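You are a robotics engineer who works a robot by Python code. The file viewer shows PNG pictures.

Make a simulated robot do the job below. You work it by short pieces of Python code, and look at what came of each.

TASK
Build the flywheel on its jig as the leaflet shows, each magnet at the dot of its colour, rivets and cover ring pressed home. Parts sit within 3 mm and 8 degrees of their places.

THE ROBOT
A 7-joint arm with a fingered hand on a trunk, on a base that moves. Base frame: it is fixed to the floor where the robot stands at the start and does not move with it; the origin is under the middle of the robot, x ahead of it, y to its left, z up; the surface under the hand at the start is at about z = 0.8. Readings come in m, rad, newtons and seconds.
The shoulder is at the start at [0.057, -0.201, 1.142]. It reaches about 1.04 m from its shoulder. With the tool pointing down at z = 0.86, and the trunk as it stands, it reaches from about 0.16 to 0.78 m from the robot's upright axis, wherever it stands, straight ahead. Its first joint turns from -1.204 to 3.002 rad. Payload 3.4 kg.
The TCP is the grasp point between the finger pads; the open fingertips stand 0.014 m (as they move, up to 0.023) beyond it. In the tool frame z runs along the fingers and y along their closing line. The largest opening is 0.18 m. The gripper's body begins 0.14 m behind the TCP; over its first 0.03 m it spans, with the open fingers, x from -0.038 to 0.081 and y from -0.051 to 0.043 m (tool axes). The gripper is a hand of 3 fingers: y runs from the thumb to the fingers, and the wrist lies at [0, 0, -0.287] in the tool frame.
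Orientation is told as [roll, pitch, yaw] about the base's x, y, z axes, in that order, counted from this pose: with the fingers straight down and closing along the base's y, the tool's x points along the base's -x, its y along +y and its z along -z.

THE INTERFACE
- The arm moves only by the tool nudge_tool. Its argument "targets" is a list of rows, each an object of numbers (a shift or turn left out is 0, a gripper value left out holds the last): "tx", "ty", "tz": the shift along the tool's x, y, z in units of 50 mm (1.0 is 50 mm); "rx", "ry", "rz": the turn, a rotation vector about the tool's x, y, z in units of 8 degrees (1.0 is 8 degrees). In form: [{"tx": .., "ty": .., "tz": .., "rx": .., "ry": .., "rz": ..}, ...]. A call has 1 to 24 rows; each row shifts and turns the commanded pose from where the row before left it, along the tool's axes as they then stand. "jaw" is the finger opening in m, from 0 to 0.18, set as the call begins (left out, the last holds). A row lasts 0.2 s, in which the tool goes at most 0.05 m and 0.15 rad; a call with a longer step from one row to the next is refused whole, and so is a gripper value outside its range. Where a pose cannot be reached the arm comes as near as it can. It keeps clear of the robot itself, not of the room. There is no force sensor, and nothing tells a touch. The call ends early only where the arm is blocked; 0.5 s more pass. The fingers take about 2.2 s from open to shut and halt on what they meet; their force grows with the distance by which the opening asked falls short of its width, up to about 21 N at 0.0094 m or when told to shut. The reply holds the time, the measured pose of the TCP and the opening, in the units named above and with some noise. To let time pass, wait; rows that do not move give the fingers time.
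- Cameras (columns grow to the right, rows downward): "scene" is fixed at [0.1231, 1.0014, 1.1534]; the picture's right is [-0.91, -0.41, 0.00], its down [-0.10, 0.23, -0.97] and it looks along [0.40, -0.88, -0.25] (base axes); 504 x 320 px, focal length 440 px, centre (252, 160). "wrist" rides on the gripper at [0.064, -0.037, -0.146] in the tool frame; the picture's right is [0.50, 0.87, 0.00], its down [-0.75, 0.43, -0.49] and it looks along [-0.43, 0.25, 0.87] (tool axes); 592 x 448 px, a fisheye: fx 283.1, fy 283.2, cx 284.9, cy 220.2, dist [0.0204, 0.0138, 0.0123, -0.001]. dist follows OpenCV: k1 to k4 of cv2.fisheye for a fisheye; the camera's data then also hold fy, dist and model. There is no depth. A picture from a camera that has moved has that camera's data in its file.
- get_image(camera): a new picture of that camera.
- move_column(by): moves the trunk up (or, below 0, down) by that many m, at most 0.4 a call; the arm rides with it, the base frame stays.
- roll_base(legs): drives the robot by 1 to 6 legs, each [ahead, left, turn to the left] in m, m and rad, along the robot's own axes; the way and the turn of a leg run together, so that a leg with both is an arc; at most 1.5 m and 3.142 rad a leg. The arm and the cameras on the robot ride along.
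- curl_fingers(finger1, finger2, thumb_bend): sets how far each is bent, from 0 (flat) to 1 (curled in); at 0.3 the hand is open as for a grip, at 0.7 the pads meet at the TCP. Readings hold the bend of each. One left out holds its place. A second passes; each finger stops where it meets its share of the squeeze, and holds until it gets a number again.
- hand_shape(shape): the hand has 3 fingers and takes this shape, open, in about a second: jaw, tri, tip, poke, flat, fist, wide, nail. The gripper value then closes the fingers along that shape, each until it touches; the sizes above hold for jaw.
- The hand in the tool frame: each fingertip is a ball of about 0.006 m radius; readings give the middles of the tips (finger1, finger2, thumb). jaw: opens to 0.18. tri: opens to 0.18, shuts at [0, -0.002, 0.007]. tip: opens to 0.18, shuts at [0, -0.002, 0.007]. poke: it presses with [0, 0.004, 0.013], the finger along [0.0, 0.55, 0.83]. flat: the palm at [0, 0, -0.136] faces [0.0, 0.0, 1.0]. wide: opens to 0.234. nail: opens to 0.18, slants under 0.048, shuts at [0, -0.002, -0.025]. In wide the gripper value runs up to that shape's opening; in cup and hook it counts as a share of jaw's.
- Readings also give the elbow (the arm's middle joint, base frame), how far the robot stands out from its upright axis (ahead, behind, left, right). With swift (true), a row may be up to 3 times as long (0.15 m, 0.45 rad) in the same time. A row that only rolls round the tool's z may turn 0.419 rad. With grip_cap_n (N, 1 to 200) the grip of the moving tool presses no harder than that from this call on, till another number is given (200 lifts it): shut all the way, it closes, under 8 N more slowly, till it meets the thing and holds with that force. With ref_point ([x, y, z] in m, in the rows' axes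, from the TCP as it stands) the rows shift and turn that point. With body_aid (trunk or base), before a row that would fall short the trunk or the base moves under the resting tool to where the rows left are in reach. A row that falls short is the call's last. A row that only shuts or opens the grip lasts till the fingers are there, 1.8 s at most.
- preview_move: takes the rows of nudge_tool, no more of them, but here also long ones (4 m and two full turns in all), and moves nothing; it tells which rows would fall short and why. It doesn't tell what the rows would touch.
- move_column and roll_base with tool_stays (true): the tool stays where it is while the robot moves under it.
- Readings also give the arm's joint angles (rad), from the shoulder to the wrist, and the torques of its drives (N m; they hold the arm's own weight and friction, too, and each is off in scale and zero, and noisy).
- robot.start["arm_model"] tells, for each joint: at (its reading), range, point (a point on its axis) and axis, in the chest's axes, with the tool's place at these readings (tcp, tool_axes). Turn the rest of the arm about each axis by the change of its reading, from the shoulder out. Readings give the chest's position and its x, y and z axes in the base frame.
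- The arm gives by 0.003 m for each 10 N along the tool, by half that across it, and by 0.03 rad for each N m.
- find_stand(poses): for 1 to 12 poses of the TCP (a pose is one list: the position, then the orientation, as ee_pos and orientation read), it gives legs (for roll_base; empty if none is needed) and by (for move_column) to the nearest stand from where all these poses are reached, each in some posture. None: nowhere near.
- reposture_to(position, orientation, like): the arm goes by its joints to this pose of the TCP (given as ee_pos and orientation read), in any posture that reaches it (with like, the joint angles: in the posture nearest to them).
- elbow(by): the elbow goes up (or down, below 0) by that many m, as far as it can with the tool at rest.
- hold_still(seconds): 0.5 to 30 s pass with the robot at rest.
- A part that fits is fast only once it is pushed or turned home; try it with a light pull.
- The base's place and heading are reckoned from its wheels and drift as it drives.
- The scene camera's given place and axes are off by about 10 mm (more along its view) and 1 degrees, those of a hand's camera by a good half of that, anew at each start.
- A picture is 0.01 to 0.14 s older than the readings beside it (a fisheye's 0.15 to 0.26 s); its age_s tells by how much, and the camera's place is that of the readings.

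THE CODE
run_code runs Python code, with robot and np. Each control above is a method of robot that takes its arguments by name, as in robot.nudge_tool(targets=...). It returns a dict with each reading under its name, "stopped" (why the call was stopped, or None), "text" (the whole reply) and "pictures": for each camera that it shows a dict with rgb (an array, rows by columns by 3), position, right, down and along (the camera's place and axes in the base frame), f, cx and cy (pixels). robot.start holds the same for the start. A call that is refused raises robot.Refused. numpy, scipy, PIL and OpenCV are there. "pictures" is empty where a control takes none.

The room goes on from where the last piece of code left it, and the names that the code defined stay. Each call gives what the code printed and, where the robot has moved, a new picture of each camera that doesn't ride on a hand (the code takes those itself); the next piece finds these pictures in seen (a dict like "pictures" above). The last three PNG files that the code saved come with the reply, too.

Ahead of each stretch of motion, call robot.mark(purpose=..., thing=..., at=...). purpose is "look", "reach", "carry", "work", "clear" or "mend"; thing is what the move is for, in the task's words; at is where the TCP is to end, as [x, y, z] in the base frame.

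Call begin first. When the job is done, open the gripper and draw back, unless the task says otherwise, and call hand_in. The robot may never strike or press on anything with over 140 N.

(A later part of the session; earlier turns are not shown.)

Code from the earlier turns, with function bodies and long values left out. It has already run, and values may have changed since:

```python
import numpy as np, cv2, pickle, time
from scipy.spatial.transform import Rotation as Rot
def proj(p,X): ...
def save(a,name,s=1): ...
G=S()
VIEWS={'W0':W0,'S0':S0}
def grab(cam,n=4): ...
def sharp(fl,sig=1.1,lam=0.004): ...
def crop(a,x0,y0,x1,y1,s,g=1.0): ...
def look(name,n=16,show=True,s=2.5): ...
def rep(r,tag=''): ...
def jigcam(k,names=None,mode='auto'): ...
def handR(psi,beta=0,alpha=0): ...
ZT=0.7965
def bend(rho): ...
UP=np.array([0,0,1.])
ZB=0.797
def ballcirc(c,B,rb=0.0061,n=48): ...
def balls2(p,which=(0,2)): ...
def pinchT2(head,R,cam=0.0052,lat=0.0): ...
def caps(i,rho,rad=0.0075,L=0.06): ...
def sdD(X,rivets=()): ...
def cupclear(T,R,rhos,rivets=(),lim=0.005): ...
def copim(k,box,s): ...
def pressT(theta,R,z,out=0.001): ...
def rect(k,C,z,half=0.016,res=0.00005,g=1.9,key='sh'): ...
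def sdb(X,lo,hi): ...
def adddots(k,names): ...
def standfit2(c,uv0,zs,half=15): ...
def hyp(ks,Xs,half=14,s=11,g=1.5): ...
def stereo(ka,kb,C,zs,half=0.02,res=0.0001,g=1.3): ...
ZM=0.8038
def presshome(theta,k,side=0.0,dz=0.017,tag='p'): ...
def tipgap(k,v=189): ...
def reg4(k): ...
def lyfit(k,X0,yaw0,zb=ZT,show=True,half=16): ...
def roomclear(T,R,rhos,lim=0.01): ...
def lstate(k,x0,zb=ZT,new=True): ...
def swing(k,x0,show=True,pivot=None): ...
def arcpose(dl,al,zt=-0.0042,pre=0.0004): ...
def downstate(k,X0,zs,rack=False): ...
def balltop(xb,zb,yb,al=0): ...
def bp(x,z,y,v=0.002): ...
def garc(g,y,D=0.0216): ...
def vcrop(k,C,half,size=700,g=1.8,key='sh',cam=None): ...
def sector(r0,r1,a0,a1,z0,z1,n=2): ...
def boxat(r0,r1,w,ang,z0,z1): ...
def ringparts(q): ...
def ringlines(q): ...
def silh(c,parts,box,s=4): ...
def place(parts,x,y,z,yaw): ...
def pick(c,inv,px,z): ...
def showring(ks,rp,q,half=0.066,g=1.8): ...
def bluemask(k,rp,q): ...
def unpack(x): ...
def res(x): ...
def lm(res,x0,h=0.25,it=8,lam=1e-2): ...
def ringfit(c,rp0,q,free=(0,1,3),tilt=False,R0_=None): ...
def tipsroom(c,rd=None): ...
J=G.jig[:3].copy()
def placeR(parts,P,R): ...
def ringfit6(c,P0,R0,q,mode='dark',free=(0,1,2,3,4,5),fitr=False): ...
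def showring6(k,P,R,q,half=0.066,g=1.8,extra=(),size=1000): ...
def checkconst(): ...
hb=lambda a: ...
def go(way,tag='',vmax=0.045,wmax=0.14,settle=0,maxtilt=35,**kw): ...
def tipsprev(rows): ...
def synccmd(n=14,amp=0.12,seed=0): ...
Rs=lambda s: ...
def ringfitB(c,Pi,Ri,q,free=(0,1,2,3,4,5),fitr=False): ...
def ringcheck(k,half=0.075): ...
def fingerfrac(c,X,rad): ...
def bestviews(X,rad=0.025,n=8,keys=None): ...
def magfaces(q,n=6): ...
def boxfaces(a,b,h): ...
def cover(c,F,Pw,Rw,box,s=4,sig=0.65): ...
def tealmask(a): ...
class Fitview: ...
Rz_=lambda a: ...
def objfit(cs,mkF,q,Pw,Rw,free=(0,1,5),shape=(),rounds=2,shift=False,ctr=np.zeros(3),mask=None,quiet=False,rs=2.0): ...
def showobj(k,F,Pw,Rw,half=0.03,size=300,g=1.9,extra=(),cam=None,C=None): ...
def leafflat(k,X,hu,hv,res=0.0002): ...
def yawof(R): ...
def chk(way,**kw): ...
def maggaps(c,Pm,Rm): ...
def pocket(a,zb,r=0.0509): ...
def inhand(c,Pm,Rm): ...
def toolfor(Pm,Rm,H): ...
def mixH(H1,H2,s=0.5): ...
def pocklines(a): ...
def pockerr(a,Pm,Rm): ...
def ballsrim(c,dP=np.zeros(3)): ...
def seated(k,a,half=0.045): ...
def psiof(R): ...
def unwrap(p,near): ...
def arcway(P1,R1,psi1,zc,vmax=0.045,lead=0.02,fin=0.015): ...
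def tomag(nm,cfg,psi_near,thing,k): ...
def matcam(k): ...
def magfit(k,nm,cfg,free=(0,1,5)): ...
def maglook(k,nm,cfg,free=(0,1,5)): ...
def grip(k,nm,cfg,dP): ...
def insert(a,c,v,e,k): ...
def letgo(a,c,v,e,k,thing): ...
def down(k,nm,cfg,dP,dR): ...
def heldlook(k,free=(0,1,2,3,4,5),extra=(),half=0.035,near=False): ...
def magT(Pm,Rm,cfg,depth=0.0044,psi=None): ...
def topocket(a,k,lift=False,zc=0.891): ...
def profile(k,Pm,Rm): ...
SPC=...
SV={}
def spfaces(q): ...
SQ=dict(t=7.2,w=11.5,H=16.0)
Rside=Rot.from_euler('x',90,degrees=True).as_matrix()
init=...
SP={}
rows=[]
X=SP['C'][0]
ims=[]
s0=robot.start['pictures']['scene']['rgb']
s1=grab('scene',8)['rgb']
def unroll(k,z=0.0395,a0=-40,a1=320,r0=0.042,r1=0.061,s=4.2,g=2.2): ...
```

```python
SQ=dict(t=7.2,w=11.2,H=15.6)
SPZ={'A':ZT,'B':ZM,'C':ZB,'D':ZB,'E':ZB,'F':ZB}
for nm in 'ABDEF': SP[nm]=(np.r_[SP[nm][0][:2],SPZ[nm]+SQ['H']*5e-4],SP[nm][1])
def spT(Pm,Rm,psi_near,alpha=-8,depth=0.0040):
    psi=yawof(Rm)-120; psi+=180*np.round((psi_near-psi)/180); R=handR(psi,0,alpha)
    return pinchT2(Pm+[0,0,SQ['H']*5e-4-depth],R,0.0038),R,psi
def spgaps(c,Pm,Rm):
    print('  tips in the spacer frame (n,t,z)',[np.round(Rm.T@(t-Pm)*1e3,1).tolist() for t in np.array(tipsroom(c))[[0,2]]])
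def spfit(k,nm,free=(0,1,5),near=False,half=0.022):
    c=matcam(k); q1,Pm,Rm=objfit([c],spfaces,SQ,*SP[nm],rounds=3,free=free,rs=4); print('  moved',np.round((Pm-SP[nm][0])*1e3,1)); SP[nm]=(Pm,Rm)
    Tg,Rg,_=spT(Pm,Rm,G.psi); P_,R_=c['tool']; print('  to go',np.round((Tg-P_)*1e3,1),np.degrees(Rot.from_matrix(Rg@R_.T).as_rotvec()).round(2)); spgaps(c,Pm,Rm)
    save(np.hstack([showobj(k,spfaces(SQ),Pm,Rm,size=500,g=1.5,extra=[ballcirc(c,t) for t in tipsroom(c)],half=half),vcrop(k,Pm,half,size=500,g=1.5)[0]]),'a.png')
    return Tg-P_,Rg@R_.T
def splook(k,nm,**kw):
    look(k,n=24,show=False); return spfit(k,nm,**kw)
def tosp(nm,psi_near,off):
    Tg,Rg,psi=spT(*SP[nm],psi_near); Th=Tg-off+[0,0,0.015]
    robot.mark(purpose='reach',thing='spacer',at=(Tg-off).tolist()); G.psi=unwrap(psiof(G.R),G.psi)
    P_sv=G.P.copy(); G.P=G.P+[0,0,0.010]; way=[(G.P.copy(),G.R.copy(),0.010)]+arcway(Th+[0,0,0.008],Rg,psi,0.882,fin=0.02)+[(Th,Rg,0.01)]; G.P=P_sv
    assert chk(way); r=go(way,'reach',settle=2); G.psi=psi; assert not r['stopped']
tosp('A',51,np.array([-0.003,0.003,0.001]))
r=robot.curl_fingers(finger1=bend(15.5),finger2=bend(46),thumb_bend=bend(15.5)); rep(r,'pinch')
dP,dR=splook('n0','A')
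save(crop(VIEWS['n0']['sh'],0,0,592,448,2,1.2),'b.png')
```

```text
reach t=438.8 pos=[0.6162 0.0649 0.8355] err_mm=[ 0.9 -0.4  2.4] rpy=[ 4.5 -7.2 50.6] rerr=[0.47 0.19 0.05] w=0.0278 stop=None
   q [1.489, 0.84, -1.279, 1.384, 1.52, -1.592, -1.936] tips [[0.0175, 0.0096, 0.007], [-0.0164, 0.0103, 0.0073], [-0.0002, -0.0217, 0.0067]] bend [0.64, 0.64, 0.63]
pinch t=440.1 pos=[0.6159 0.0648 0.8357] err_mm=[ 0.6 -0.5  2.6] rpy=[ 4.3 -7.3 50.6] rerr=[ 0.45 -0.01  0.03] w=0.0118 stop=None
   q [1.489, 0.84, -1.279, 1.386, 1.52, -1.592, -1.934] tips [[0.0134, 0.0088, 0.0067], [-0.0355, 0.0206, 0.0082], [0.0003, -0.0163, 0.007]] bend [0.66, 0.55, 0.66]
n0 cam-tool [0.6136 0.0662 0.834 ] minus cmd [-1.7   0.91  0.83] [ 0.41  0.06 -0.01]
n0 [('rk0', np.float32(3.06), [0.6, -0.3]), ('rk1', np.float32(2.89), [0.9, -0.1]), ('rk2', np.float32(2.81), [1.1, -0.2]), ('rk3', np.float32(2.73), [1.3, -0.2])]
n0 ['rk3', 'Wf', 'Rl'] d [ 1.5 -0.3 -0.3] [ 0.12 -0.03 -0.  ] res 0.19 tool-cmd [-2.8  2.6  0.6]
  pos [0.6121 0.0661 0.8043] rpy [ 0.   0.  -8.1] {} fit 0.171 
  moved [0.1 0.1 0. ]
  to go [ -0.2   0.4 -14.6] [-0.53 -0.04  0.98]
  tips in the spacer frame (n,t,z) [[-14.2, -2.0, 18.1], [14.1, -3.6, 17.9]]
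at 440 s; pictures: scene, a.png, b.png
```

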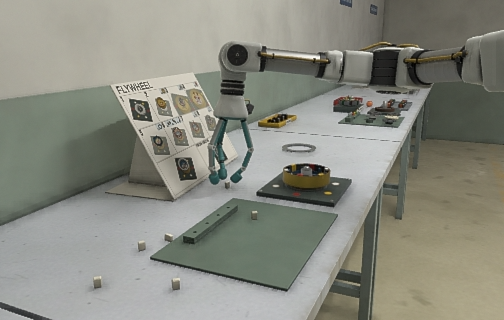

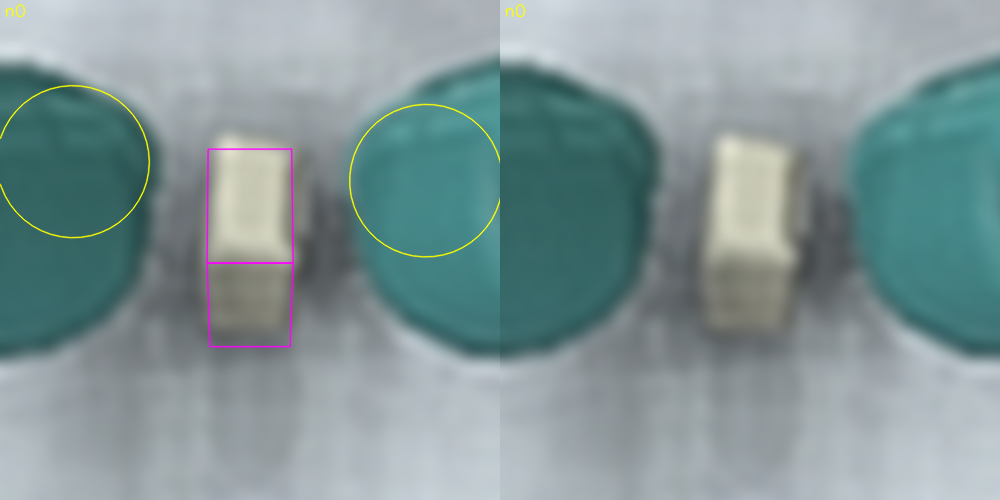

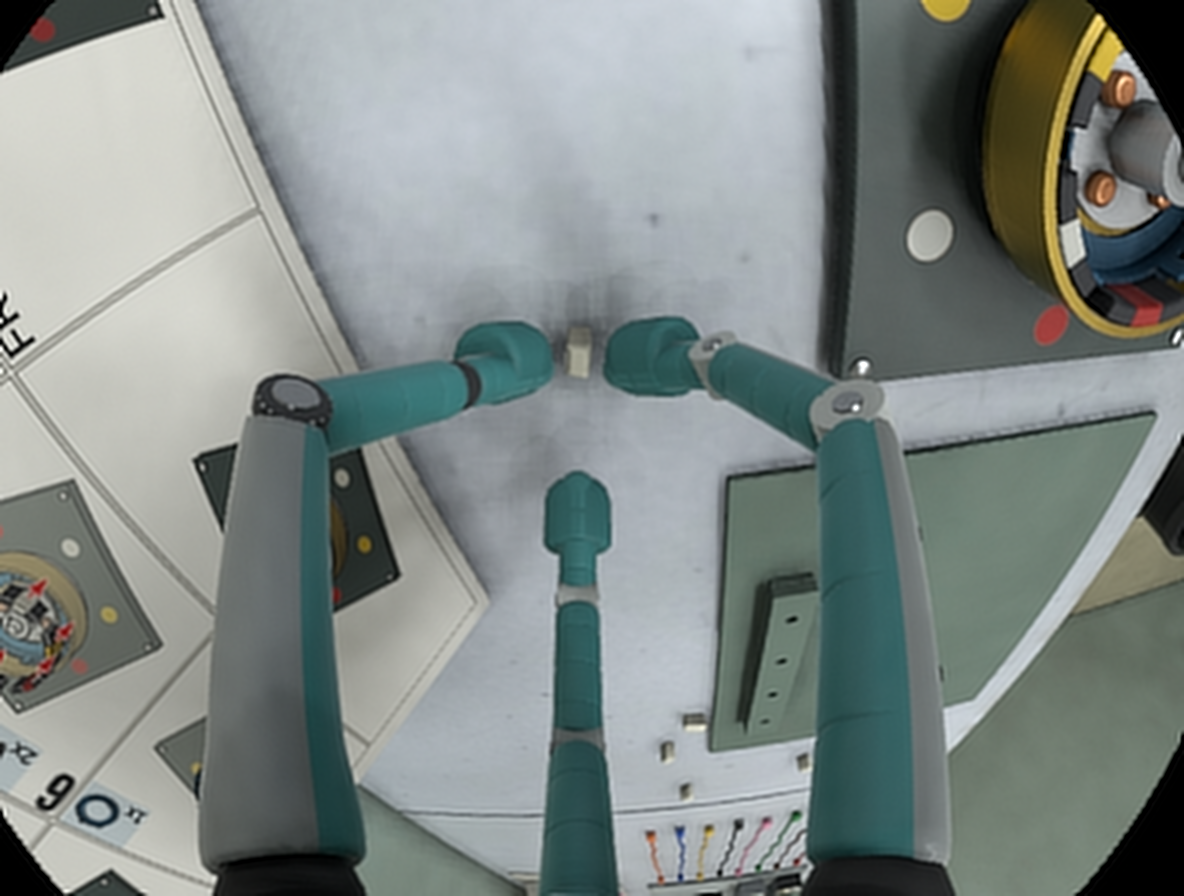

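```python
look('n0b',n=80,show=False); cb=dict(G.cams['n0']); cb['fl']=VIEWS['n0b']['fl']; cb['sh']=sharp(cb['fl'],1.1,0.003); G.cams['n0b']=cb
def topview(k,X,half=0.011,size=440,yaw=0,key='sh',lo=None):
    c=G.cams[k]; t=(np.arange(size)-(size-1)/2)/size*2*half; A,B_=np.meshgrid(t,-t); R=Rz_(yaw); Y=X+A[...,None]*R[:,0]+B_[...,None]*R[:,1]; uv=proj(c,Y).astype(np.float32)
    im=cv2.remap(c[key].astype(np.float32),uv[...,0],uv[...,1],cv2.INTER_LANCZOS4); a,b=np.percentile(im,1),np.percentile(im,99.8); im=np.ascontiguousarray(((im-a)/(b-a)*255).clip(0,255).astype(np.uint8))
    f=lambda x,y:(int(size/2+x*1e-3/half*size/2),int(size/2-y*1e-3/half*size/2))
    for x in(-3.6,3.6):
        for y in(-5.6,5.6): cv2.drawMarker(im,f(x,y),(255,0,255),cv2.MARKER_CROSS,8,1)
    cv2.putText(im,k,(4,14),cv2.FONT_HERSHEY_SIMPLEX,0.5,(255,0,0),1,cv2.LINE_AA); return im
ims=[]
for nm,k in(('A','n0b'),('A','W21'),('A','x15'),('B','s3'),('B','d14'),('B','x8'),('B','m9'),('F','m29'),('F','m27'),('D','u2'),('D','v0'),('E','v3')):
    ims.append(topview(k,SP[nm][0]+[0,0,0.0078],yaw=yawof(SP[nm][1]),size=340))
save(np.vstack([np.hstack(ims[i:i+4]) for i in(0,4,8)]),'a.png')
```

```text
n0b cam-tool [0.6136 0.0662 0.834 ] minus cmd [-1.7   0.91  0.83] [ 0.41  0.06 -0.01]
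at 440 s; pictures: a.png
```

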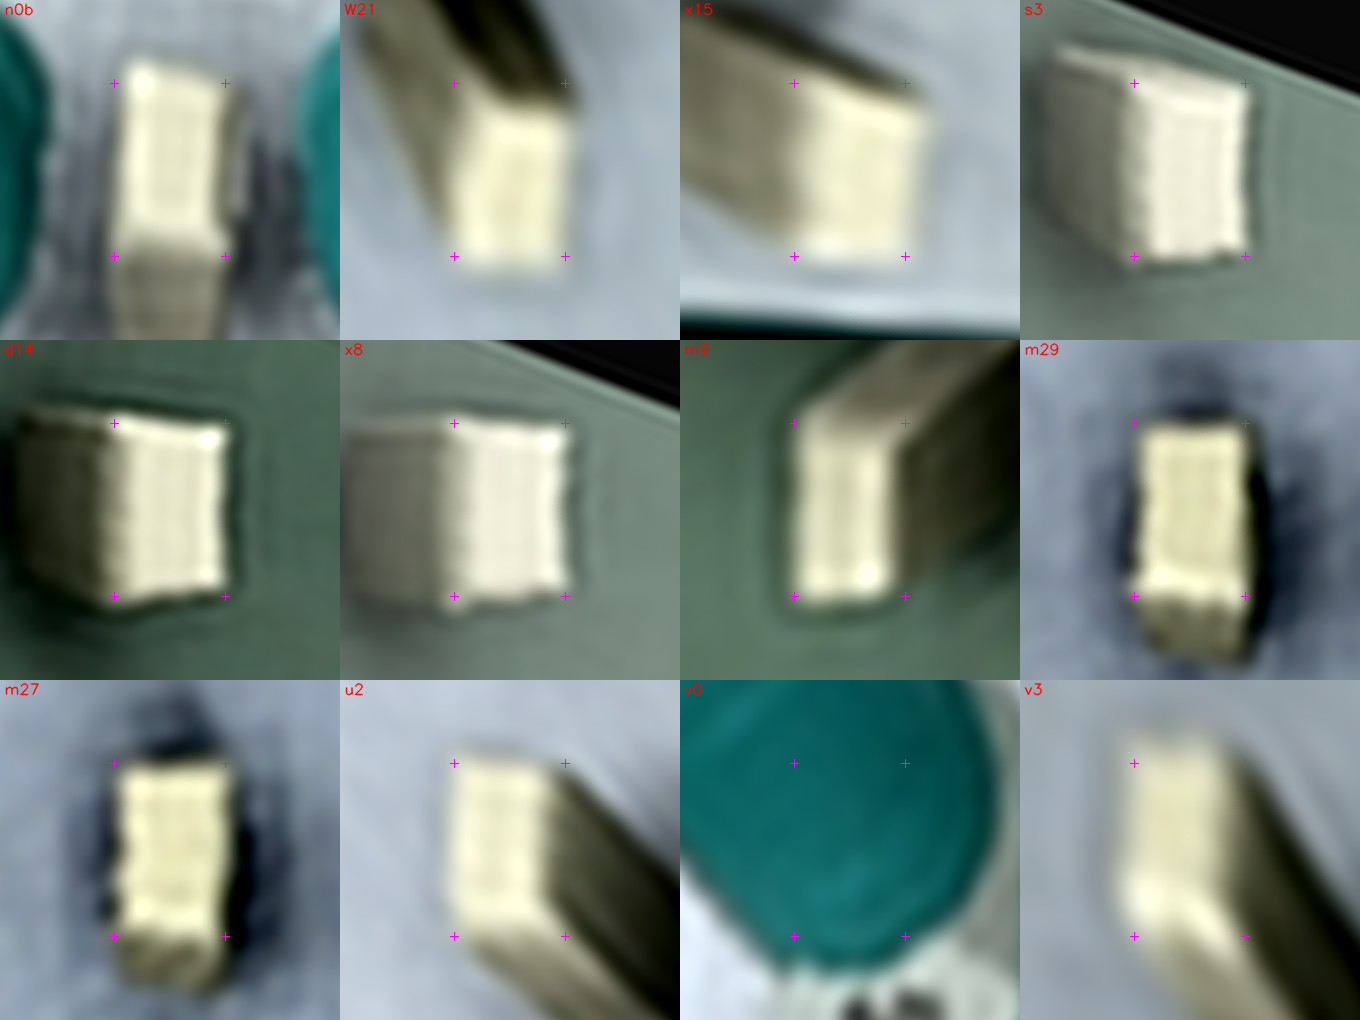

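```python
def spfaces(q,n=2):
    """origin: centre of the body, x outward"""
    Rm,t,H=50.8,q['t'],q['H']; h=q['w']/2/Rm; A=np.linspace(-h,h,n+1); F=[]
    pt=lambda r,a,z:np.array([r*np.cos(a)-Rm,r*np.sin(a),z-H/2])*1e-3; ri,ro=Rm-t/2,Rm+t/2
    for i in range(n):
        a0,a1=A[i],A[i+1]; am=(a0+a1)/2; u=np.array([np.cos(am),np.sin(am),0])
        F+=[(np.array([pt(ri,a0,H),pt(ro,a0,H),pt(ro,a1,H),pt(ri,a1,H)]),UP,0),(np.array([pt(ro,a0,0),pt(ro,a1,0),pt(ro,a1,H),pt(ro,a0,H)]),u,1),(np.array([pt(ri,a0,0),pt(ri,a1,0),pt(ri,a1,H),pt(ri,a0,H)]),-u,2),(np.array([pt(ri,a0,0),pt(ro,a0,0),pt(ro,a1,0),pt(ri,a1,0)]),-UP,5)]
    for a,sg in((-h,-1),(h,1)): F.append((np.array([pt(ri,a,0),pt(ro,a,0),pt(ro,a,H),pt(ri,a,H)]),sg*np.array([-np.sin(a),np.cos(a),0]),3+(sg>0)))
    return F
SQ=dict(t=7.0,w=11.2,H=14.8)
VS={'A':['n0b','W21','x15','y6','u2','W30'],'B':['s3','d14','x8','m9','m29','W9'],'D':['u2','d6','d2','m2','s3','m29'],'E':['v3','m34','m2'],'F':['m29','m27','v3','m34','d6','u1']}
RES={}
for nm,ks in VS.items():
    cs=[G.cams[k] for k in ks]
    for flip in(0,180):
        print(nm,flip,end=' '); RES[nm,flip]=objfit(cs,spfaces,SQ,SP[nm][0]+[0,0,0.0005],Rz_(flip)@SP[nm][1],free=(0,1,2,5),shape=('t','w','H'),rounds=2,shift=True,rs=4)
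```

```text
A 0   pos [0.6124 0.066  0.8044] rpy [ 0.   0.  -9.1] {'t': np.float64(7.0), 'w': np.float64(11.6), 'H': np.float64(17.0)} fit 0.237 [ 0.1 -0.1  0.5 -0.2  0.3 -0.3  0.5 -0.2  0.6 -0.6  1.2  0.5]
A 180   pos [0.6121 0.0662 0.8042] rpy [  0.    0.  169.1] {'t': np.float64(7.3), 'w': np.float64(11.7), 'H': np.float64(17.1)} fit 0.232 [-0.1 -0.1  0.   0.   0.  -0.1  0.3 -0.3  1.2 -0.4  0.9  0.3]
B 0   pos [0.461  0.2367 0.8137] rpy [  0.    0.  121.6] {'t': np.float64(7.0), 'w': np.float64(10.8), 'H': np.float64(11.1)} fit 0.269 [ 0.2 -0.2  0.2 -0.1  0.2 -0.2  0.  -0.   0.4  0.1  0.4 -0.4]
B 180   pos [0.4608 0.2367 0.8136] rpy [  0.    0.  -56.5] {'t': np.float64(7.0), 'w': np.float64(10.9), 'H': np.float64(10.7)} fit 0.23 [ 0.   0.1 -0.   0.1 -0.   0.  -0.4  0.   0.4  0.4  0.3 -0.1]
D 0   pos [0.5946 0.4336 0.8048] rpy [  0.    0.  -24.4] {'t': np.float64(7.2), 'w': np.float64(11.8), 'H': np.float64(15.9)} fit 0.258 [ 0.4 -0.1  0.4  0.4 -0.3  0.2  0.2 -0.2  0.2  0.1  0.2  0.3]
D 180   pos [0.5946 0.4336 0.8046] rpy [  0.    0.  149.8] {'t': np.float64(7.2), 'w': np.float64(11.6), 'H': np.float64(16.2)} fit 0.255 [ 0.3 -0.   0.1  0.4 -0.2  0.1  0.2 -0.2  0.  -0.   0.1  0.2]
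E 0   pos [0.5774 0.5593 0.8056] rpy [  0.    0.  -44.9] {'t': np.float64(7.7), 'w': np.float64(12.3), 'H': np.float64(15.7)} fit 0.177 [-0.2  0.2  0.4 -0.3  0.2 -0.2]
E 180   pos [0.5775 0.5601 0.805 ] rpy [  0.    0.  134.3] {'t': np.float64(7.0), 'w': np.float64(13.7), 'H': np.float64(15.7)} fit 0.161 [-0.   0.1  0.2  0.1  0.2 -0.1]
F 0   pos [0.4665 0.5162 0.8049] rpy [  0.    0.  -45.2] {'t': np.float64(6.4), 'w': np.float64(11.1), 'H': np.float64(16.3)} fit 0.242 [-0.6 -0.3 -0.4 -0.1  0.   0.1  0.4  0.1 -0.1  0.4 -0.8 -0.8]
F 180   pos [0.467  0.5168 0.8046] rpy [  0.    0.  131.3] {'t': np.float64(6.4), 'w': np.float64(11.5), 'H': np.float64(16.0)} fit 0.27 [-0.9 -0.6 -0.7 -0.5  0.7 -0.4  0.1  0.   0.5  0.1  0.  -0. ]
at 440 s; pictures: none, as the robot has not moved
```

```python
SQ=dict(t=7.0,w=11.2,H=15.5)
for nm,fl in(('A',180),('B',180),('D',180),('E',180),('F',0)):
    q1,Pm,Rm=RES[nm,fl]; SP[nm]=(np.r_[Pm[:2],SPZ[nm]+SQ['H']*5e-4],Rm)
def topmask(Pm,Rm,grow=7):
    def m(c,b):
        C=cover(c,spfaces(SQ),Pm,Rm,b)[0]; return cv2.dilate((C>0.3).astype(np.uint8),np.ones((grow,grow),np.uint8))
    return m
def spfit(k,nm,free=(0,1,5),near=False,half=0.022):
    c=matcam(k); Pm,Rm=SP[nm]; q1,Pm,Rm=objfit([c],spfaces,SQ,Pm,Rm,rounds=1,free=(0,1),rs=4,quiet=True)
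    for it in range(2): q1,Pm,Rm=objfit([c],spfaces,SQ,Pm,Rm,rounds=1,free=free,rs=4,mask=topmask(Pm,Rm),quiet=it<1)
    print('  flipped:',end=''); objfit([c],spfaces,SQ,Pm,Rz_(180)@Rm,rounds=1,free=free,rs=4,mask=topmask(Pm,Rm))
    print('  moved',np.round((Pm-SP[nm][0])*1e3,1)); SP[nm]=(Pm,Rm)
    Tg,Rg,_=spT(Pm,Rm,G.psi); P_,R_=c['tool']; print('  to go',np.round((Tg-P_)*1e3,1),np.degrees(Rot.from_matrix(Rg@R_.T).as_rotvec()).round(2)); spgaps(c,Pm,Rm)
    save(np.hstack([showobj(k,spfaces(SQ),Pm,Rm,size=440,g=1.5,extra=[ballcirc(c,t) for t in tipsroom(c)],half=half),vcrop(k,Pm,half,size=440,g=1.5)[0],topview(k,Pm+[0,0,SQ['H']*5e-4],yaw=yawof(Rm))]),'a.png')
    return Tg-P_,Rg@R_.T
dP,dR=spfit('n0','A')
```

```text
n0 [('rk0', np.float32(3.06), [0.6, -0.3]), ('rk1', np.float32(2.89), [0.9, -0.1]), ('rk2', np.float32(2.81), [1.1, -0.2]), ('rk3', np.float32(2.73), [1.3, -0.2])]
n0 ['rk3', 'Wf', 'Rl'] d [ 1.5 -0.3 -0.3] [ 0.12 -0.03 -0.  ] res 0.19 tool-cmd [-2.8  2.6  0.6]
  pos [0.6123 0.0668 0.8042] rpy [  0.    0.  169.5] {} fit 0.225 
  flipped:  pos [0.6123 0.067  0.8042] rpy [ 0.   0.  -6.5] {} fit 0.194 
  moved [0.2 0.6 0. ]
  to go [  0.1   1.2 -14.7] [-0.53 -0.03 -1.33]
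  tips in the spacer frame (n,t,z) [[14.2, 3.3, 18.1], [-14.1, 3.8, 17.9]]
at 440 s; pictures: a.png
```

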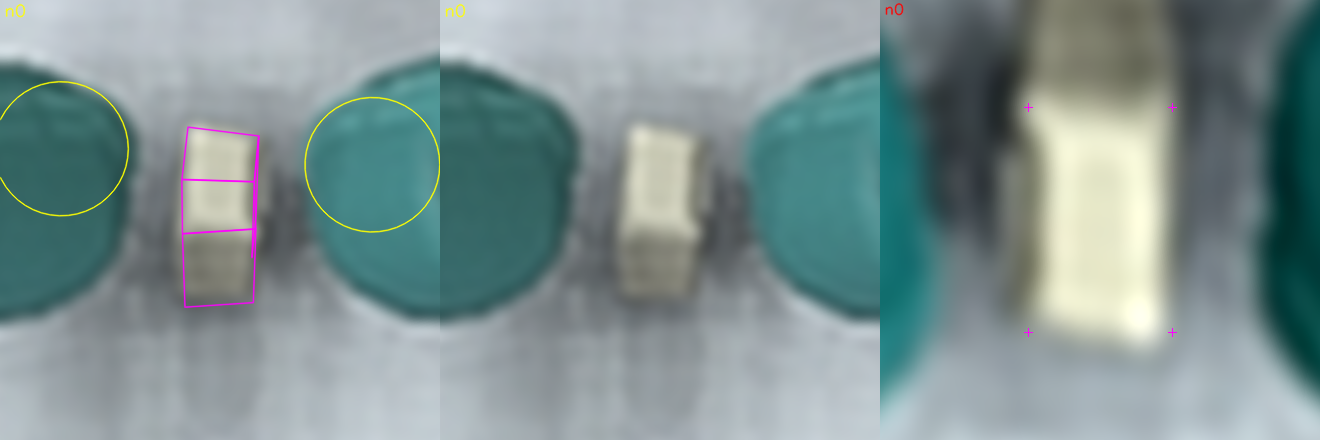

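```python
def yawscan(k,Pm,Rm,rng=12,step=3):
    c=G.cams[k]; out={}; fv=Fitview(c,spfaces(SQ),Pm,Rm,mask=lambda b:topmask(Pm,Rm)(c,b)); F=spfaces(SQ)
    for fl in(0,180):
        L=[]
        for a in np.arange(-rng,rng+.1,step):
            R=Rz_(a+fl)@Rm; x,v=lm(lambda x:fv.res(F,Pm+np.r_[x*1e-3,0],R),np.zeros(2),h=0.3,it=3); L.append((v/fv.w.sum(),yawof(R),Pm+np.r_[x*1e-3,0]))
        print('  ',[(round(l[1]),round(float(l[0]),3)) for l in L]); out[fl]=min(L,key=lambda l:l[0])
    return out
o=yawscan('n0b',*SP['A'])
c=G.cams['n0b']; save(np.hstack([showobj('n0b',spfaces(SQ),o[f][2],Rz_(o[f][1]),size=600,g=1.5,half=0.014) for f in(0,180)]),'a.png')
```

```text
[(158, 0.295), (161, 0.257), (164, 0.236), (167, 0.223), (170, 0.21), (173, 0.22), (176, 0.238), (179, 0.255), (-178, 0.277)]
   [(-22, 0.305), (-19, 0.268), (-16, 0.246), (-13, 0.226), (-10, 0.214), (-7, 0.188), (-4, 0.186), (-1, 0.211), (2, 0.231)]
at 440 s; pictures: a.png
```

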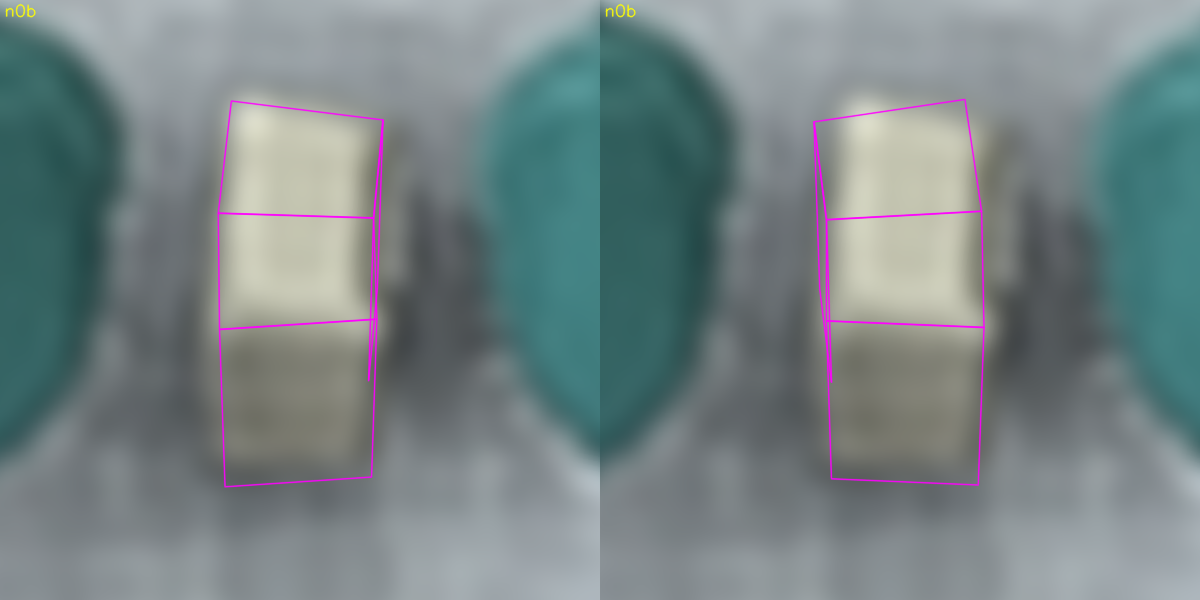

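```python
def spfaces(q):
    """bevelled wedge; origin at the centre of the body, x outward"""
    Rm,t,H,cb=50.8,q['t'],q['H'],q.get('c',0.7); h=q['w']/2/Rm
    def ring(z,ins):
        ri,ro=Rm-t/2+ins,Rm+t/2-ins; hi,ho=h-ins/ri,h-ins/ro; cv=max(cb-ins*0.6,0.05)
        P=[(ro,-ho+cv/ro),(ro,0),(ro,ho-cv/ro),(ro-cv,ho),(ri+cv,hi),(ri,hi-cv/ri),(ri,0),(ri,-hi+cv/ri),(ri+cv,-hi),(ro-cv,-ho)]
        return np.array([[r*np.cos(a)-Rm,r*np.sin(a),z] for r,a in P])*1e-3
    Rg=[ring(-H/2,cb),ring(-H/2+cb,0),ring(H/2-cb,0),ring(H/2,cb)]; F=[]
    for a,b in zip(Rg[:-1],Rg[1:]):
        for i in range(10):
            j=(i+1)%10; V=np.array([a[i],a[j],b[j],b[i]]); n=np.cross(V[2]-V[0],V[3]-V[1]); F.append((V,n/np.linalg.norm(n),1))
    for Rr,n,g in((Rg[3],UP,0),(Rg[0],-UP,1)):
        for idx in([0,1,6,7],[1,2,5,6],[2,3,4,5],[7,8,9,0]): F.append((Rr[idx],n,g))
    return F
def shadebasis(c,F,Pw,Rw,box,s=5,sig=0.7):
    V=np.array([f[0] for f in F])@Rw.T+Pw; N=np.array([f[1] for f in F])@Rw.T; cen=V.mean(1); vis=((c['position']-cen)*N).sum(1)>0
    uv=((proj(c,V)-box[:2]+.5)*s-.5); lab=np.zeros(((box[3]-box[1])*s,(box[2]-box[0])*s),np.uint8)
    for i in np.argsort(-np.linalg.norm(cen-c['position'],axis=1)):
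        if vis[i]: cv2.fillConvexPoly(lab,np.round(uv[i]*16).astype(np.int32),int(i)+1,cv2.LINE_8,4)
    tab=np.vstack([np.zeros(4),np.c_[np.ones(len(N)),N]]).astype(np.float32)
    return cv2.resize(cv2.GaussianBlur(tab[lab],(0,0),sig*s),(box[2]-box[0],box[3]-box[1]),interpolation=cv2.INTER_AREA)
class Spview:
    """luma plus yellowness; the yellowness ignores grey shadows"""
    def __init__(s,c,F,Pw,Rw,pad=6,mask=None):
        s.c=c; uv=proj(c,np.vstack([f[0] for f in F])@Rw.T+Pw); s.box=np.r_[np.maximum(np.floor(uv.min(0))-pad,0),np.minimum(np.ceil(uv.max(0))+pad,[592,448])].astype(int); b=s.box
        a=c['fl'][b[1]:b[3],b[0]:b[2]].astype(np.float32); s.a=np.dstack([a.mean(-1),3*(a[...,0]-a[...,2])])/10; w=1-cv2.dilate(tealmask(a).astype(np.uint8),np.ones((3,3),np.uint8))
        if mask is not None: w=w*mask(b)
        m0=shadebasis(c,F,Pw,Rw,b)[...,0]; out=((cv2.dilate((m0>0.15).astype(np.uint8),np.ones((3,3),np.uint8))==0)&(w>0)).astype(np.float32)
        g=lambda sg:(cv2.GaussianBlur(s.a*out[...,None],(0,0),sg),cv2.GaussianBlur(out,(0,0),sg)[...,None]); n1,d1=g(1.0); n2,d2=g(5); s.B=(n1+0.003*n2)/(d1+0.003*d2+1e-12)
        s.w=(w*(cv2.dilate((m0>0.1).astype(np.uint8),np.ones((5,5),np.uint8))>0))>0
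    def model(s,F,Pw,Rw):
        C=shadebasis(s.c,F,Pw,Rw,s.box); Y=s.a-s.B*(1-C[...,:1]); A=C[s.w]; col=np.linalg.solve(A.T@A+np.diag([1e-3,.3,.3,.3]),A.T@Y[s.w]); return Y-C@col
    def res(s,F,Pw,Rw):
        r=s.model(F,Pw,Rw)[s.w].ravel(); return r/np.sqrt(1+np.abs(r))
FV0=Fitview
def spobjfit(*a,**kw):
    global Fitview
    Fitview=Spview
    try: return objfit(*a,**kw)
    finally: Fitview=FV0
SQ=dict(t=7.2,w=11.3,H=15.5,c=0.7)
for nm,ks in VS.items():
    cs=[G.cams[k] for k in ks]
    for flip in(0,180):
        print(nm,flip,end=' '); RES[nm,flip]=spobjfit(cs,spfaces,SQ,SP[nm][0],Rz_(flip)@SP[nm][1],free=(0,1,2,5),shape=('t','w','H'),rounds=2,shift=True,rs=4)
```

```text
A 0   pos [0.6122 0.0666 0.8058] rpy [  0.    0.  166.6] {'t': np.float64(7.6), 'w': np.float64(11.9), 'H': np.float64(15.2)} fit 0.349 [-0.1  0.  -0.1 -0.3  0.  -0.1  0.  -0.3  0.3  0.   0.3  0.1]
A 180   pos [0.6124 0.0664 0.8057] rpy [  0.   0. -14.] {'t': np.float64(7.4), 'w': np.float64(12.0), 'H': np.float64(15.4)} fit 0.363 [-0.  -0.  -0.2 -0.2 -0.1 -0.1 -0.  -0.2  0.6 -0.   0.3  0.1]
B 0   pos [0.4612 0.2368 0.8127] rpy [  0.    0.  -57.5] {'t': np.float64(7.6), 'w': np.float64(11.5), 'H': np.float64(13.8)} fit 0.284 [-0.1 -0.2 -0.2 -0.2 -0.1 -0.1  0.1 -0.1  0.3  0.1  0.1 -0.3]
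B 180   pos [0.4611 0.2372 0.8128] rpy [  0.    0.  121.8] {'t': np.float64(7.5), 'w': np.float64(11.3), 'H': np.float64(13.9)} fit 0.352 [-0.3 -0.1 -0.4 -0.1 -0.4 -0.1 -0.2 -0.3  0.3  0.3 -0.2 -0.2]
D 0   pos [0.5946 0.4333 0.8061] rpy [  0.    0.  149.8] {'t': np.float64(7.6), 'w': np.float64(12.1), 'H': np.float64(15.1)} fit 0.377 [ 0.1 -0.2 -0.1  0.2 -0.3  0.1  0.2 -0.1  0.2  0.1 -0.1 -0. ]
D 180   pos [0.5947 0.433  0.8062] rpy [  0.    0.  -29.1] {'t': np.float64(7.5), 'w': np.float64(12.0), 'H': np.float64(15.1)} fit 0.394 [-0.  -0.2 -0.1  0.3 -0.4  0.2  0.2 -0.   0.   0.2  0.3 -0.1]
E 0   pos [0.5778 0.56   0.8063] rpy [  0.    0.  135.7] {'t': np.float64(7.6), 'w': np.float64(13.1), 'H': np.float64(14.8)} fit 0.335 [ 0.1  0.   0.2 -0.1  0.1  0.1]
E 180   pos [0.5778 0.5595 0.8064] rpy [  0.    0.  -44.8] {'t': np.float64(7.8), 'w': np.float64(12.5), 'H': np.float64(15.0)} fit 0.332 [ 0.1  0.2  0.5 -0.   0.2 -0. ]
F 0   pos [0.4666 0.5158 0.8062] rpy [  0.    0.  -48.2] {'t': np.float64(7.6), 'w': np.float64(11.5), 'H': np.float64(16.2)} fit 0.399 [ 0.1 -0.3  0.3 -0.2  0.4 -0.2  0.4  0.2  0.2  0.2 -0.9 -0.6]
F 180   pos [0.4666 0.5166 0.806 ] rpy [  0.    0.  130.9] {'t': np.float64(7.5), 'w': np.float64(11.6), 'H': np.float64(16.2)} fit 0.438 [-0.4 -0.1 -0.2 -0.1  0.2 -0.1  0.1  0.  -0.1  0.1 -0.5 -0.6]
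at 440 s; pictures: none, as the robot has not moved
```

```python
SQ=dict(t=7.5,w=11.6,H=14.8,c=0.7)
for nm in 'ABDEF':
    q1,Pm,Rm=RES[nm,0]; SP[nm]=(np.r_[Pm[:2],{'A':0.8056,'B':0.8125}.get(nm,0.806)],Rm)
def showsp(k,Pm,Rm,size=440,half=0.022,g=1.5,extra=()):
    c=G.cams[k]; im,f,inv=vcrop(k,Pm,half,size=size,g=g); q=dict(SQ); q['c']=0.05
    for V,n,gp in spfaces(q):
        v=V@Rm.T+Pm
        if (c['position']-v.mean(0))@(Rm@n)>0 and max(np.linalg.norm(np.cross(V[2]-V[0],V[3]-V[1])),0)>2e-5: cv2.polylines(im,[np.round(f(v)*16).astype(np.int32)],True,(255,0,255),1,cv2.LINE_AA,4)
    for L in extra: cv2.polylines(im,[np.round(f(L)*16).astype(np.int32)],False,(255,255,0),1,cv2.LINE_AA,4)
    return im
def spfit(k,nm,free=(0,1,5),half=0.02,flip=True):
    c=matcam(k); Pm,Rm=SP[nm]; q1,Pm,Rm=spobjfit([c],spfaces,SQ,Pm,Rm,rounds=3,free=free,rs=4)
    if flip: print('  flipped:',end=''); spobjfit([c],spfaces,SQ,Pm,Rz_(180)@Rm,rounds=2,free=free,rs=4)
    print('  moved',np.round((Pm-SP[nm][0])*1e3,1)); SP[nm]=(Pm,Rm)
    Tg,Rg,_=spT(Pm,Rm,G.psi); P_,R_=c['tool']; print('  to go',np.round((Tg-P_)*1e3,1),np.degrees(Rot.from_matrix(Rg@R_.T).as_rotvec()).round(2)); spgaps(c,Pm,Rm)
    save(np.hstack([showsp(k,Pm,Rm,half=half,extra=[ballcirc(c,t) for t in tipsroom(c)]),vcrop(k,Pm,half,size=440,g=1.5)[0],topview(k,Pm+[0,0,SQ['H']*5e-4],yaw=yawof(Rm))]),'a.png')
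    return Tg-P_,Rg@R_.T
dP,dR=spfit('n0','A')
r=go([(G.P+dP*[1,1,0.4],dR@G.R,0.008),(G.P+dP+[0,0,0.0003],dR@G.R,0.008)],'down',settle=3)
dP,dR=splook('n1','A')
```

```text
n0 [('rk0', np.float32(3.06), [0.6, -0.3]), ('rk1', np.float32(2.89), [0.9, -0.1]), ('rk2', np.float32(2.81), [1.1, -0.2]), ('rk3', np.float32(2.73), [1.3, -0.2])]
n0 ['rk3', 'Wf', 'Rl'] d [ 1.5 -0.3 -0.3] [ 0.12 -0.03 -0.  ] res 0.19 tool-cmd [-2.8  2.6  0.6]
  pos [0.6123 0.0667 0.8056] rpy [  0.    0.  167.5] {} fit 0.232 
  flipped:  pos [0.6125 0.0666 0.8056] rpy [  0.    0.  -10.6] {} fit 0.228 
  moved [0.1 0.2 0. ]
  to go [  0.2   1.  -13.7] [-0.53 -0.02 -3.43]
  tips in the spacer frame (n,t,z) [[14.1, 3.7, 16.8], [-14.2, 3.2, 16.6]]
down t=441.3 pos=[0.6151 0.0667 0.821 ] err_mm=[-0.5  0.4  1.2] rpy=[ 4.  -7.  47.6] rerr=[ 0.53 -0.09  0.31] w=0.0118 stop=None
   q [1.466, 0.841, -1.283, 1.398, 1.497, -1.564, -1.871] tips [[0.0134, 0.0088, 0.0067], [-0.0393, 0.0233, 0.0062], [0.0003, -0.0163, 0.007]] bend [0.66, 0.52, 0.66]
n1 cam-tool [0.6149 0.068  0.8212] minus cmd [-0.65  1.73  1.47] [ 0.53 -0.05  0.35]
n1 [('rk0', np.float32(3.07), [1.3, -0.1]), ('rk1', np.float32(2.93), [1.3, 0.2]), ('rk2', np.float32(2.72), [1.4, 0.2])]
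n1 ['Wf', 'Rl'] d [ 1.3 -0.4 -1. ] [ 0.   -0.01 -0.13] res 0.14 tool-cmd [-1.9  3.4  0.5]
  pos [0.6125 0.0668 0.8056] rpy [  0.    0.  166.4] {} fit 0.273 
  flipped:  pos [0.6126 0.0667 0.8056] rpy [  0.    0.  -11.9] {} fit 0.299 
  moved [0.2 0.1 0. ]
  to go [-0.6 -0.7 -0.2] [-0.    0.07 -1.25]
  tips in the spacer frame (n,t,z) [[13.8, 1.4, 3.4], [-14.5, 2.0, 3.2]]
at 441 s; pictures: scene, a.png
```

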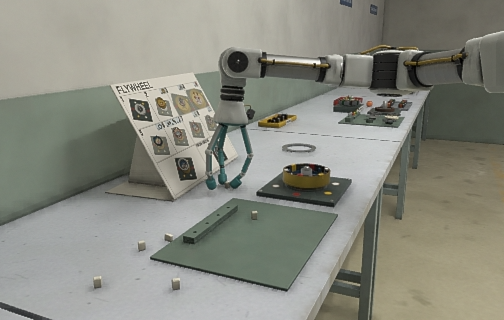

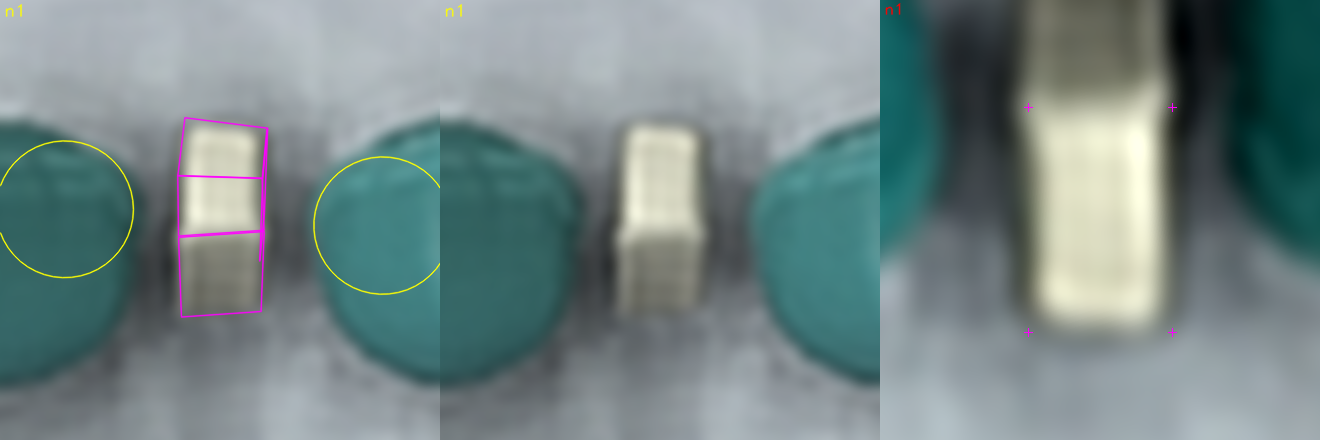

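```python
def sppinch(k,nm,dP,dR):
    go([(G.P+dP,Rz_(0.7*np.degrees(Rot.from_matrix(dR).as_rotvec()[2]))@G.R)],'trim',settle=1,grip_cap_n=3)
    r=robot.curl_fingers(finger1=bend(8.3),thumb_bend=bend(8.3)); rep(r,'pinch')
    sv=SP[nm]; splook(k,nm,flip=False); c=G.cams[k]; G.H=inhand(c,*SP[nm])
    print('  with tilt:',end=''); spobjfit([c],spfaces,SQ,*SP[nm],rounds=2,free=(0,1,3,4,5),rs=4)
sppinch('n2','A',dP,dR)
```

```text
trim t=441.9 pos=[0.614  0.0654 0.8234] err_mm=[-1.  -0.2  3.9] rpy=[ 4.  -7.  46.5] rerr=[ 0.53 -0.1   0.1 ] w=0.0118 stop=None
   q [1.464, 0.846, -1.281, 1.405, 1.497, -1.564, -1.852] tips [[0.0134, 0.0088, 0.0067], [-0.0393, 0.0233, 0.0062], [0.0003, -0.0163, 0.007]] bend [0.66, 0.52, 0.66]
pinch t=443.2 pos=[0.6141 0.0656 0.8234] err_mm=[-0.9 -0.   3.9] rpy=[ 4.  -7.  46.5] rerr=[ 0.53 -0.1   0.1 ] w=0.0044 stop=None
   q [1.464, 0.845, -1.281, 1.405, 1.497, -1.564, -1.852] tips [[0.0078, 0.005, 0.0072], [-0.0393, 0.0233, 0.0062], [0.0001, -0.0122, 0.0068]] bend [0.69, 0.52, 0.67]
n2 cam-tool [0.6134 0.0672 0.8223] minus cmd [-1.59  1.6   2.82] [0.61 0.   0.09]
n2 []
n2 ['Wf'] d [ 1.9 -0.8 -1.5] [ 0.   -0.02  0.02] res 0.02 tool-cmd [-2.3  2.9  1.3]
  pos [0.6131 0.0668 0.8056] rpy [  0.    0.  165.2] {} fit 0.321 
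  moved [ 0.6 -0.   0. ]
  to go [ 1.   0.5 -0.8] [-0.08  0.01 -1.54]
  tips in the spacer frame (n,t,z) [[9.1, -0.1, 4.3], [-9.7, 1.3, 4.0]]
  with tilt:  pos [0.6131 0.0668 0.8056] rpy [ -0.2   0.3 165.1] {} fit 0.322
at 443 s; pictures: scene, a.png
```

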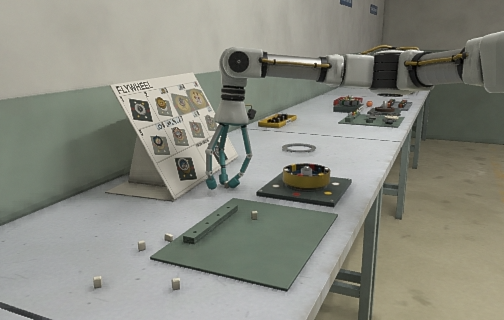

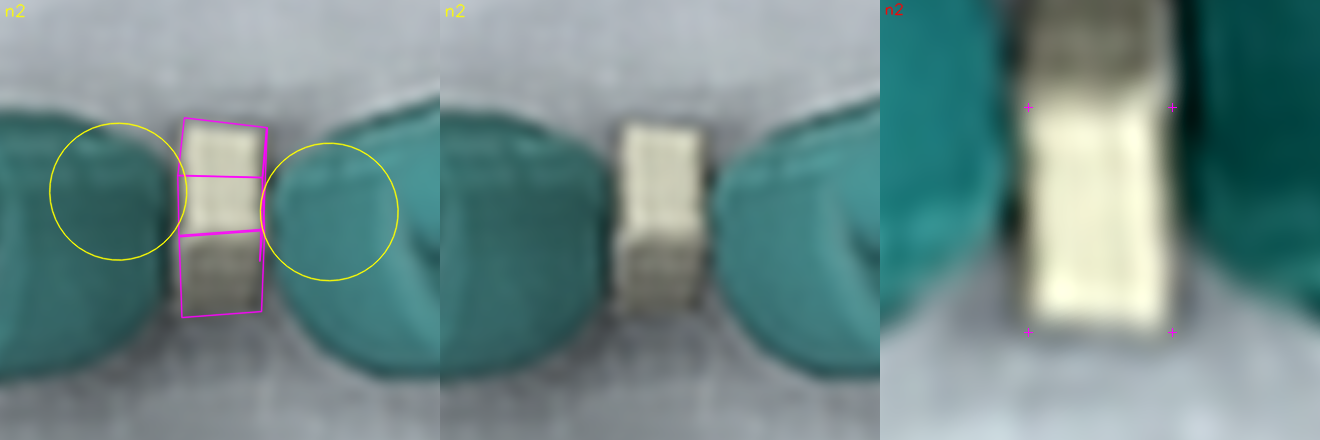

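```python
r=robot.hold_still(seconds=0.5); rep(r,'wait')
dP,dR=splook('n3','A'); G.H=inhand(G.cams['n3'],*SP['A'])
```

```text
wait t=443.7 pos=[0.6141 0.0656 0.8235] err_mm=[-0.9 -0.   4. ] rpy=[ 4.  -7.  46.5] rerr=[ 0.53 -0.1   0.1 ] w=0.003 stop=None
   q [1.464, 0.845, -1.281, 1.405, 1.497, -1.564, -1.852] tips [[0.0068, 0.0041, 0.0084], [-0.0393, 0.0233, 0.0062], [0.0001, -0.0122, 0.0068]] bend [0.69, 0.52, 0.67]
n3 cam-tool [0.6133 0.0672 0.8224] minus cmd [-1.68  1.6   2.92] [0.61 0.   0.09]
n3 []
n3 ['Wf'] d [ 2.  -0.8 -1.6] [ 0.   -0.02  0.02] res 0.02 tool-cmd [-2.3  2.9  1.4]
  pos [0.6141 0.0674 0.8056] rpy [  0.   0. 161.] {} fit 0.419 
  flipped:  pos [0.6143 0.0674 0.8056] rpy [  0.    0.  -20.3] {} fit 0.438 
  moved [1.  0.6 0. ]
  to go [ 2.2  1.1 -0.8] [-0.08  0.02 -5.75]
  tips in the spacer frame (n,t,z) [[8.6, 1.0, 4.4], [-9.0, 1.5, 4.1]]
at 444 s; pictures: scene, a.png
```

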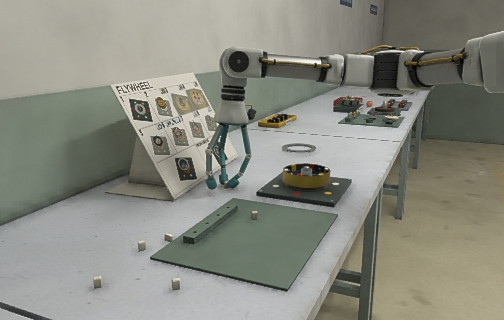

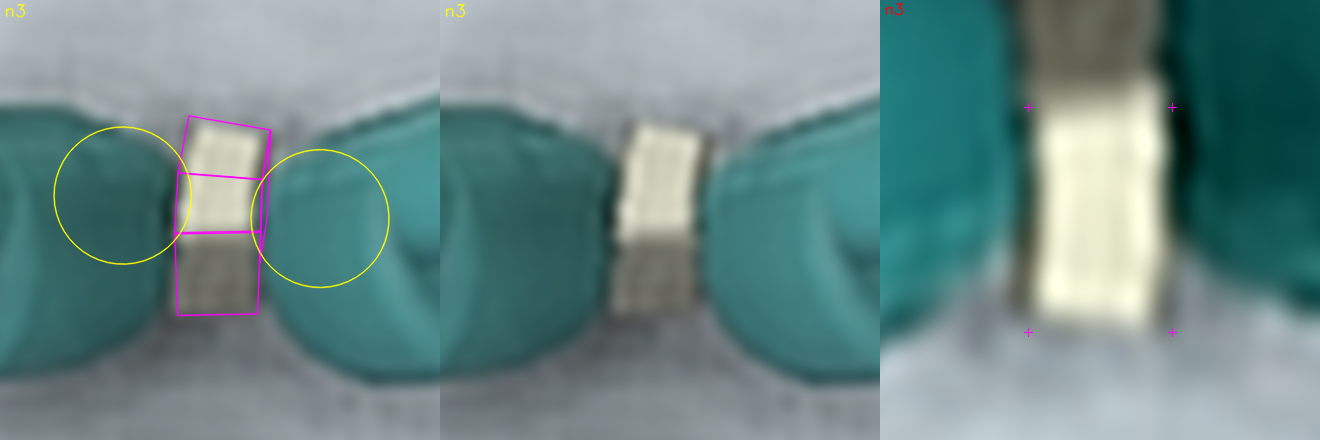

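```python
def slot(a,zb,r=0.0509): return J+[r*np.cos(np.radians(a+0.2)),r*np.sin(np.radians(a+0.2)),zb+SQ['H']*5e-4],Rz_(a+0.2)
Tp,Rp=toolfor(*slot(180,0.0395+0.002),G.H)
robot.mark(purpose='carry',thing='spacer',at=(Tp-G.offj-[0,0,0.008]).tolist())
r=go([(G.P+[0,0,0.006],None,0.003),(G.P+[0,0,0.035],None,0.012)],'lift',settle=3)
def spheld(k,free=(0,1,3,4,5),extra=(),half=0.02,near=False,g=1.5):
    p=look(k,n=30,show=False); c=jigcam(k) if near else matcam(k); P_,R_=c['tool']; Pi,Ri=P_+R_@G.H[0],R_@G.H[1]
    q1,Pm,Rm=spobjfit([c],spfaces,SQ,Pi,Ri,rounds=3,free=free,rs=4,ctr=np.array([0,0,0.0035])); print('  vs expected',np.round((Pm-Pi)*1e3,1),np.degrees(Rot.from_matrix(Ri.T@Rm).as_rotvec()).round(1)); spgaps(c,Pm,Rm); c['obj']=(Pm,Rm)
    save(np.hstack([showsp(k,Pm,Rm,size=600,half=half,extra=extra,g=g),vcrop(k,Pm,half,size=600,g=g)[0]]),'a.png'); return c,Pm,Rm
c,Pm,Rm=spheld('n4'); print(np.degrees(Rot.from_matrix(Rz_(-yawof(Rm))@Rm).as_rotvec()))
```

```text
lift t=445.5 pos=[0.6152 0.0669 0.8578] err_mm=[0.2 1.3 3.3] rpy=[ 4.  -6.9 46.5] rerr=[ 0.45 -0.02  0.1 ] w=0.002 stop=None
   q [1.529, 0.85, -1.286, 1.412, 1.532, -1.613, -1.84] tips [[0.006, 0.0033, 0.0082], [-0.0393, 0.0233, 0.0062], [0.0002, -0.0117, 0.008]] bend [0.69, 0.52, 0.69]
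n4 cam-tool [0.614  0.0664 0.8561] minus cmd [-0.94  0.76  1.59] [0.54 0.08 0.14]
n4 [('rk0', np.float32(2.97), [0.6, -0.1])]
n4 ['L13', 'Wf', 'Rl'] d [ 1.3  0.3 -0.8] [-0.01 -0.08 -0.09] res 0.13 tool-cmd [-2.2  3.1  0.8]
  pos [0.6144 0.0675 0.8401] rpy [  2.3   0.7 153.2] {} fit 0.457 
  vs expected [ 0.2 -0.1  0. ] [ 2.2  0.5 -7.7]
  tips in the spacer frame (n,t,z) [[7.6, 1.7, 4.5], [-8.5, 0.4, 4.0]]
[ 2.28306401  0.6927742  -0.01380448]
at 446 s; pictures: scene, a.png
```

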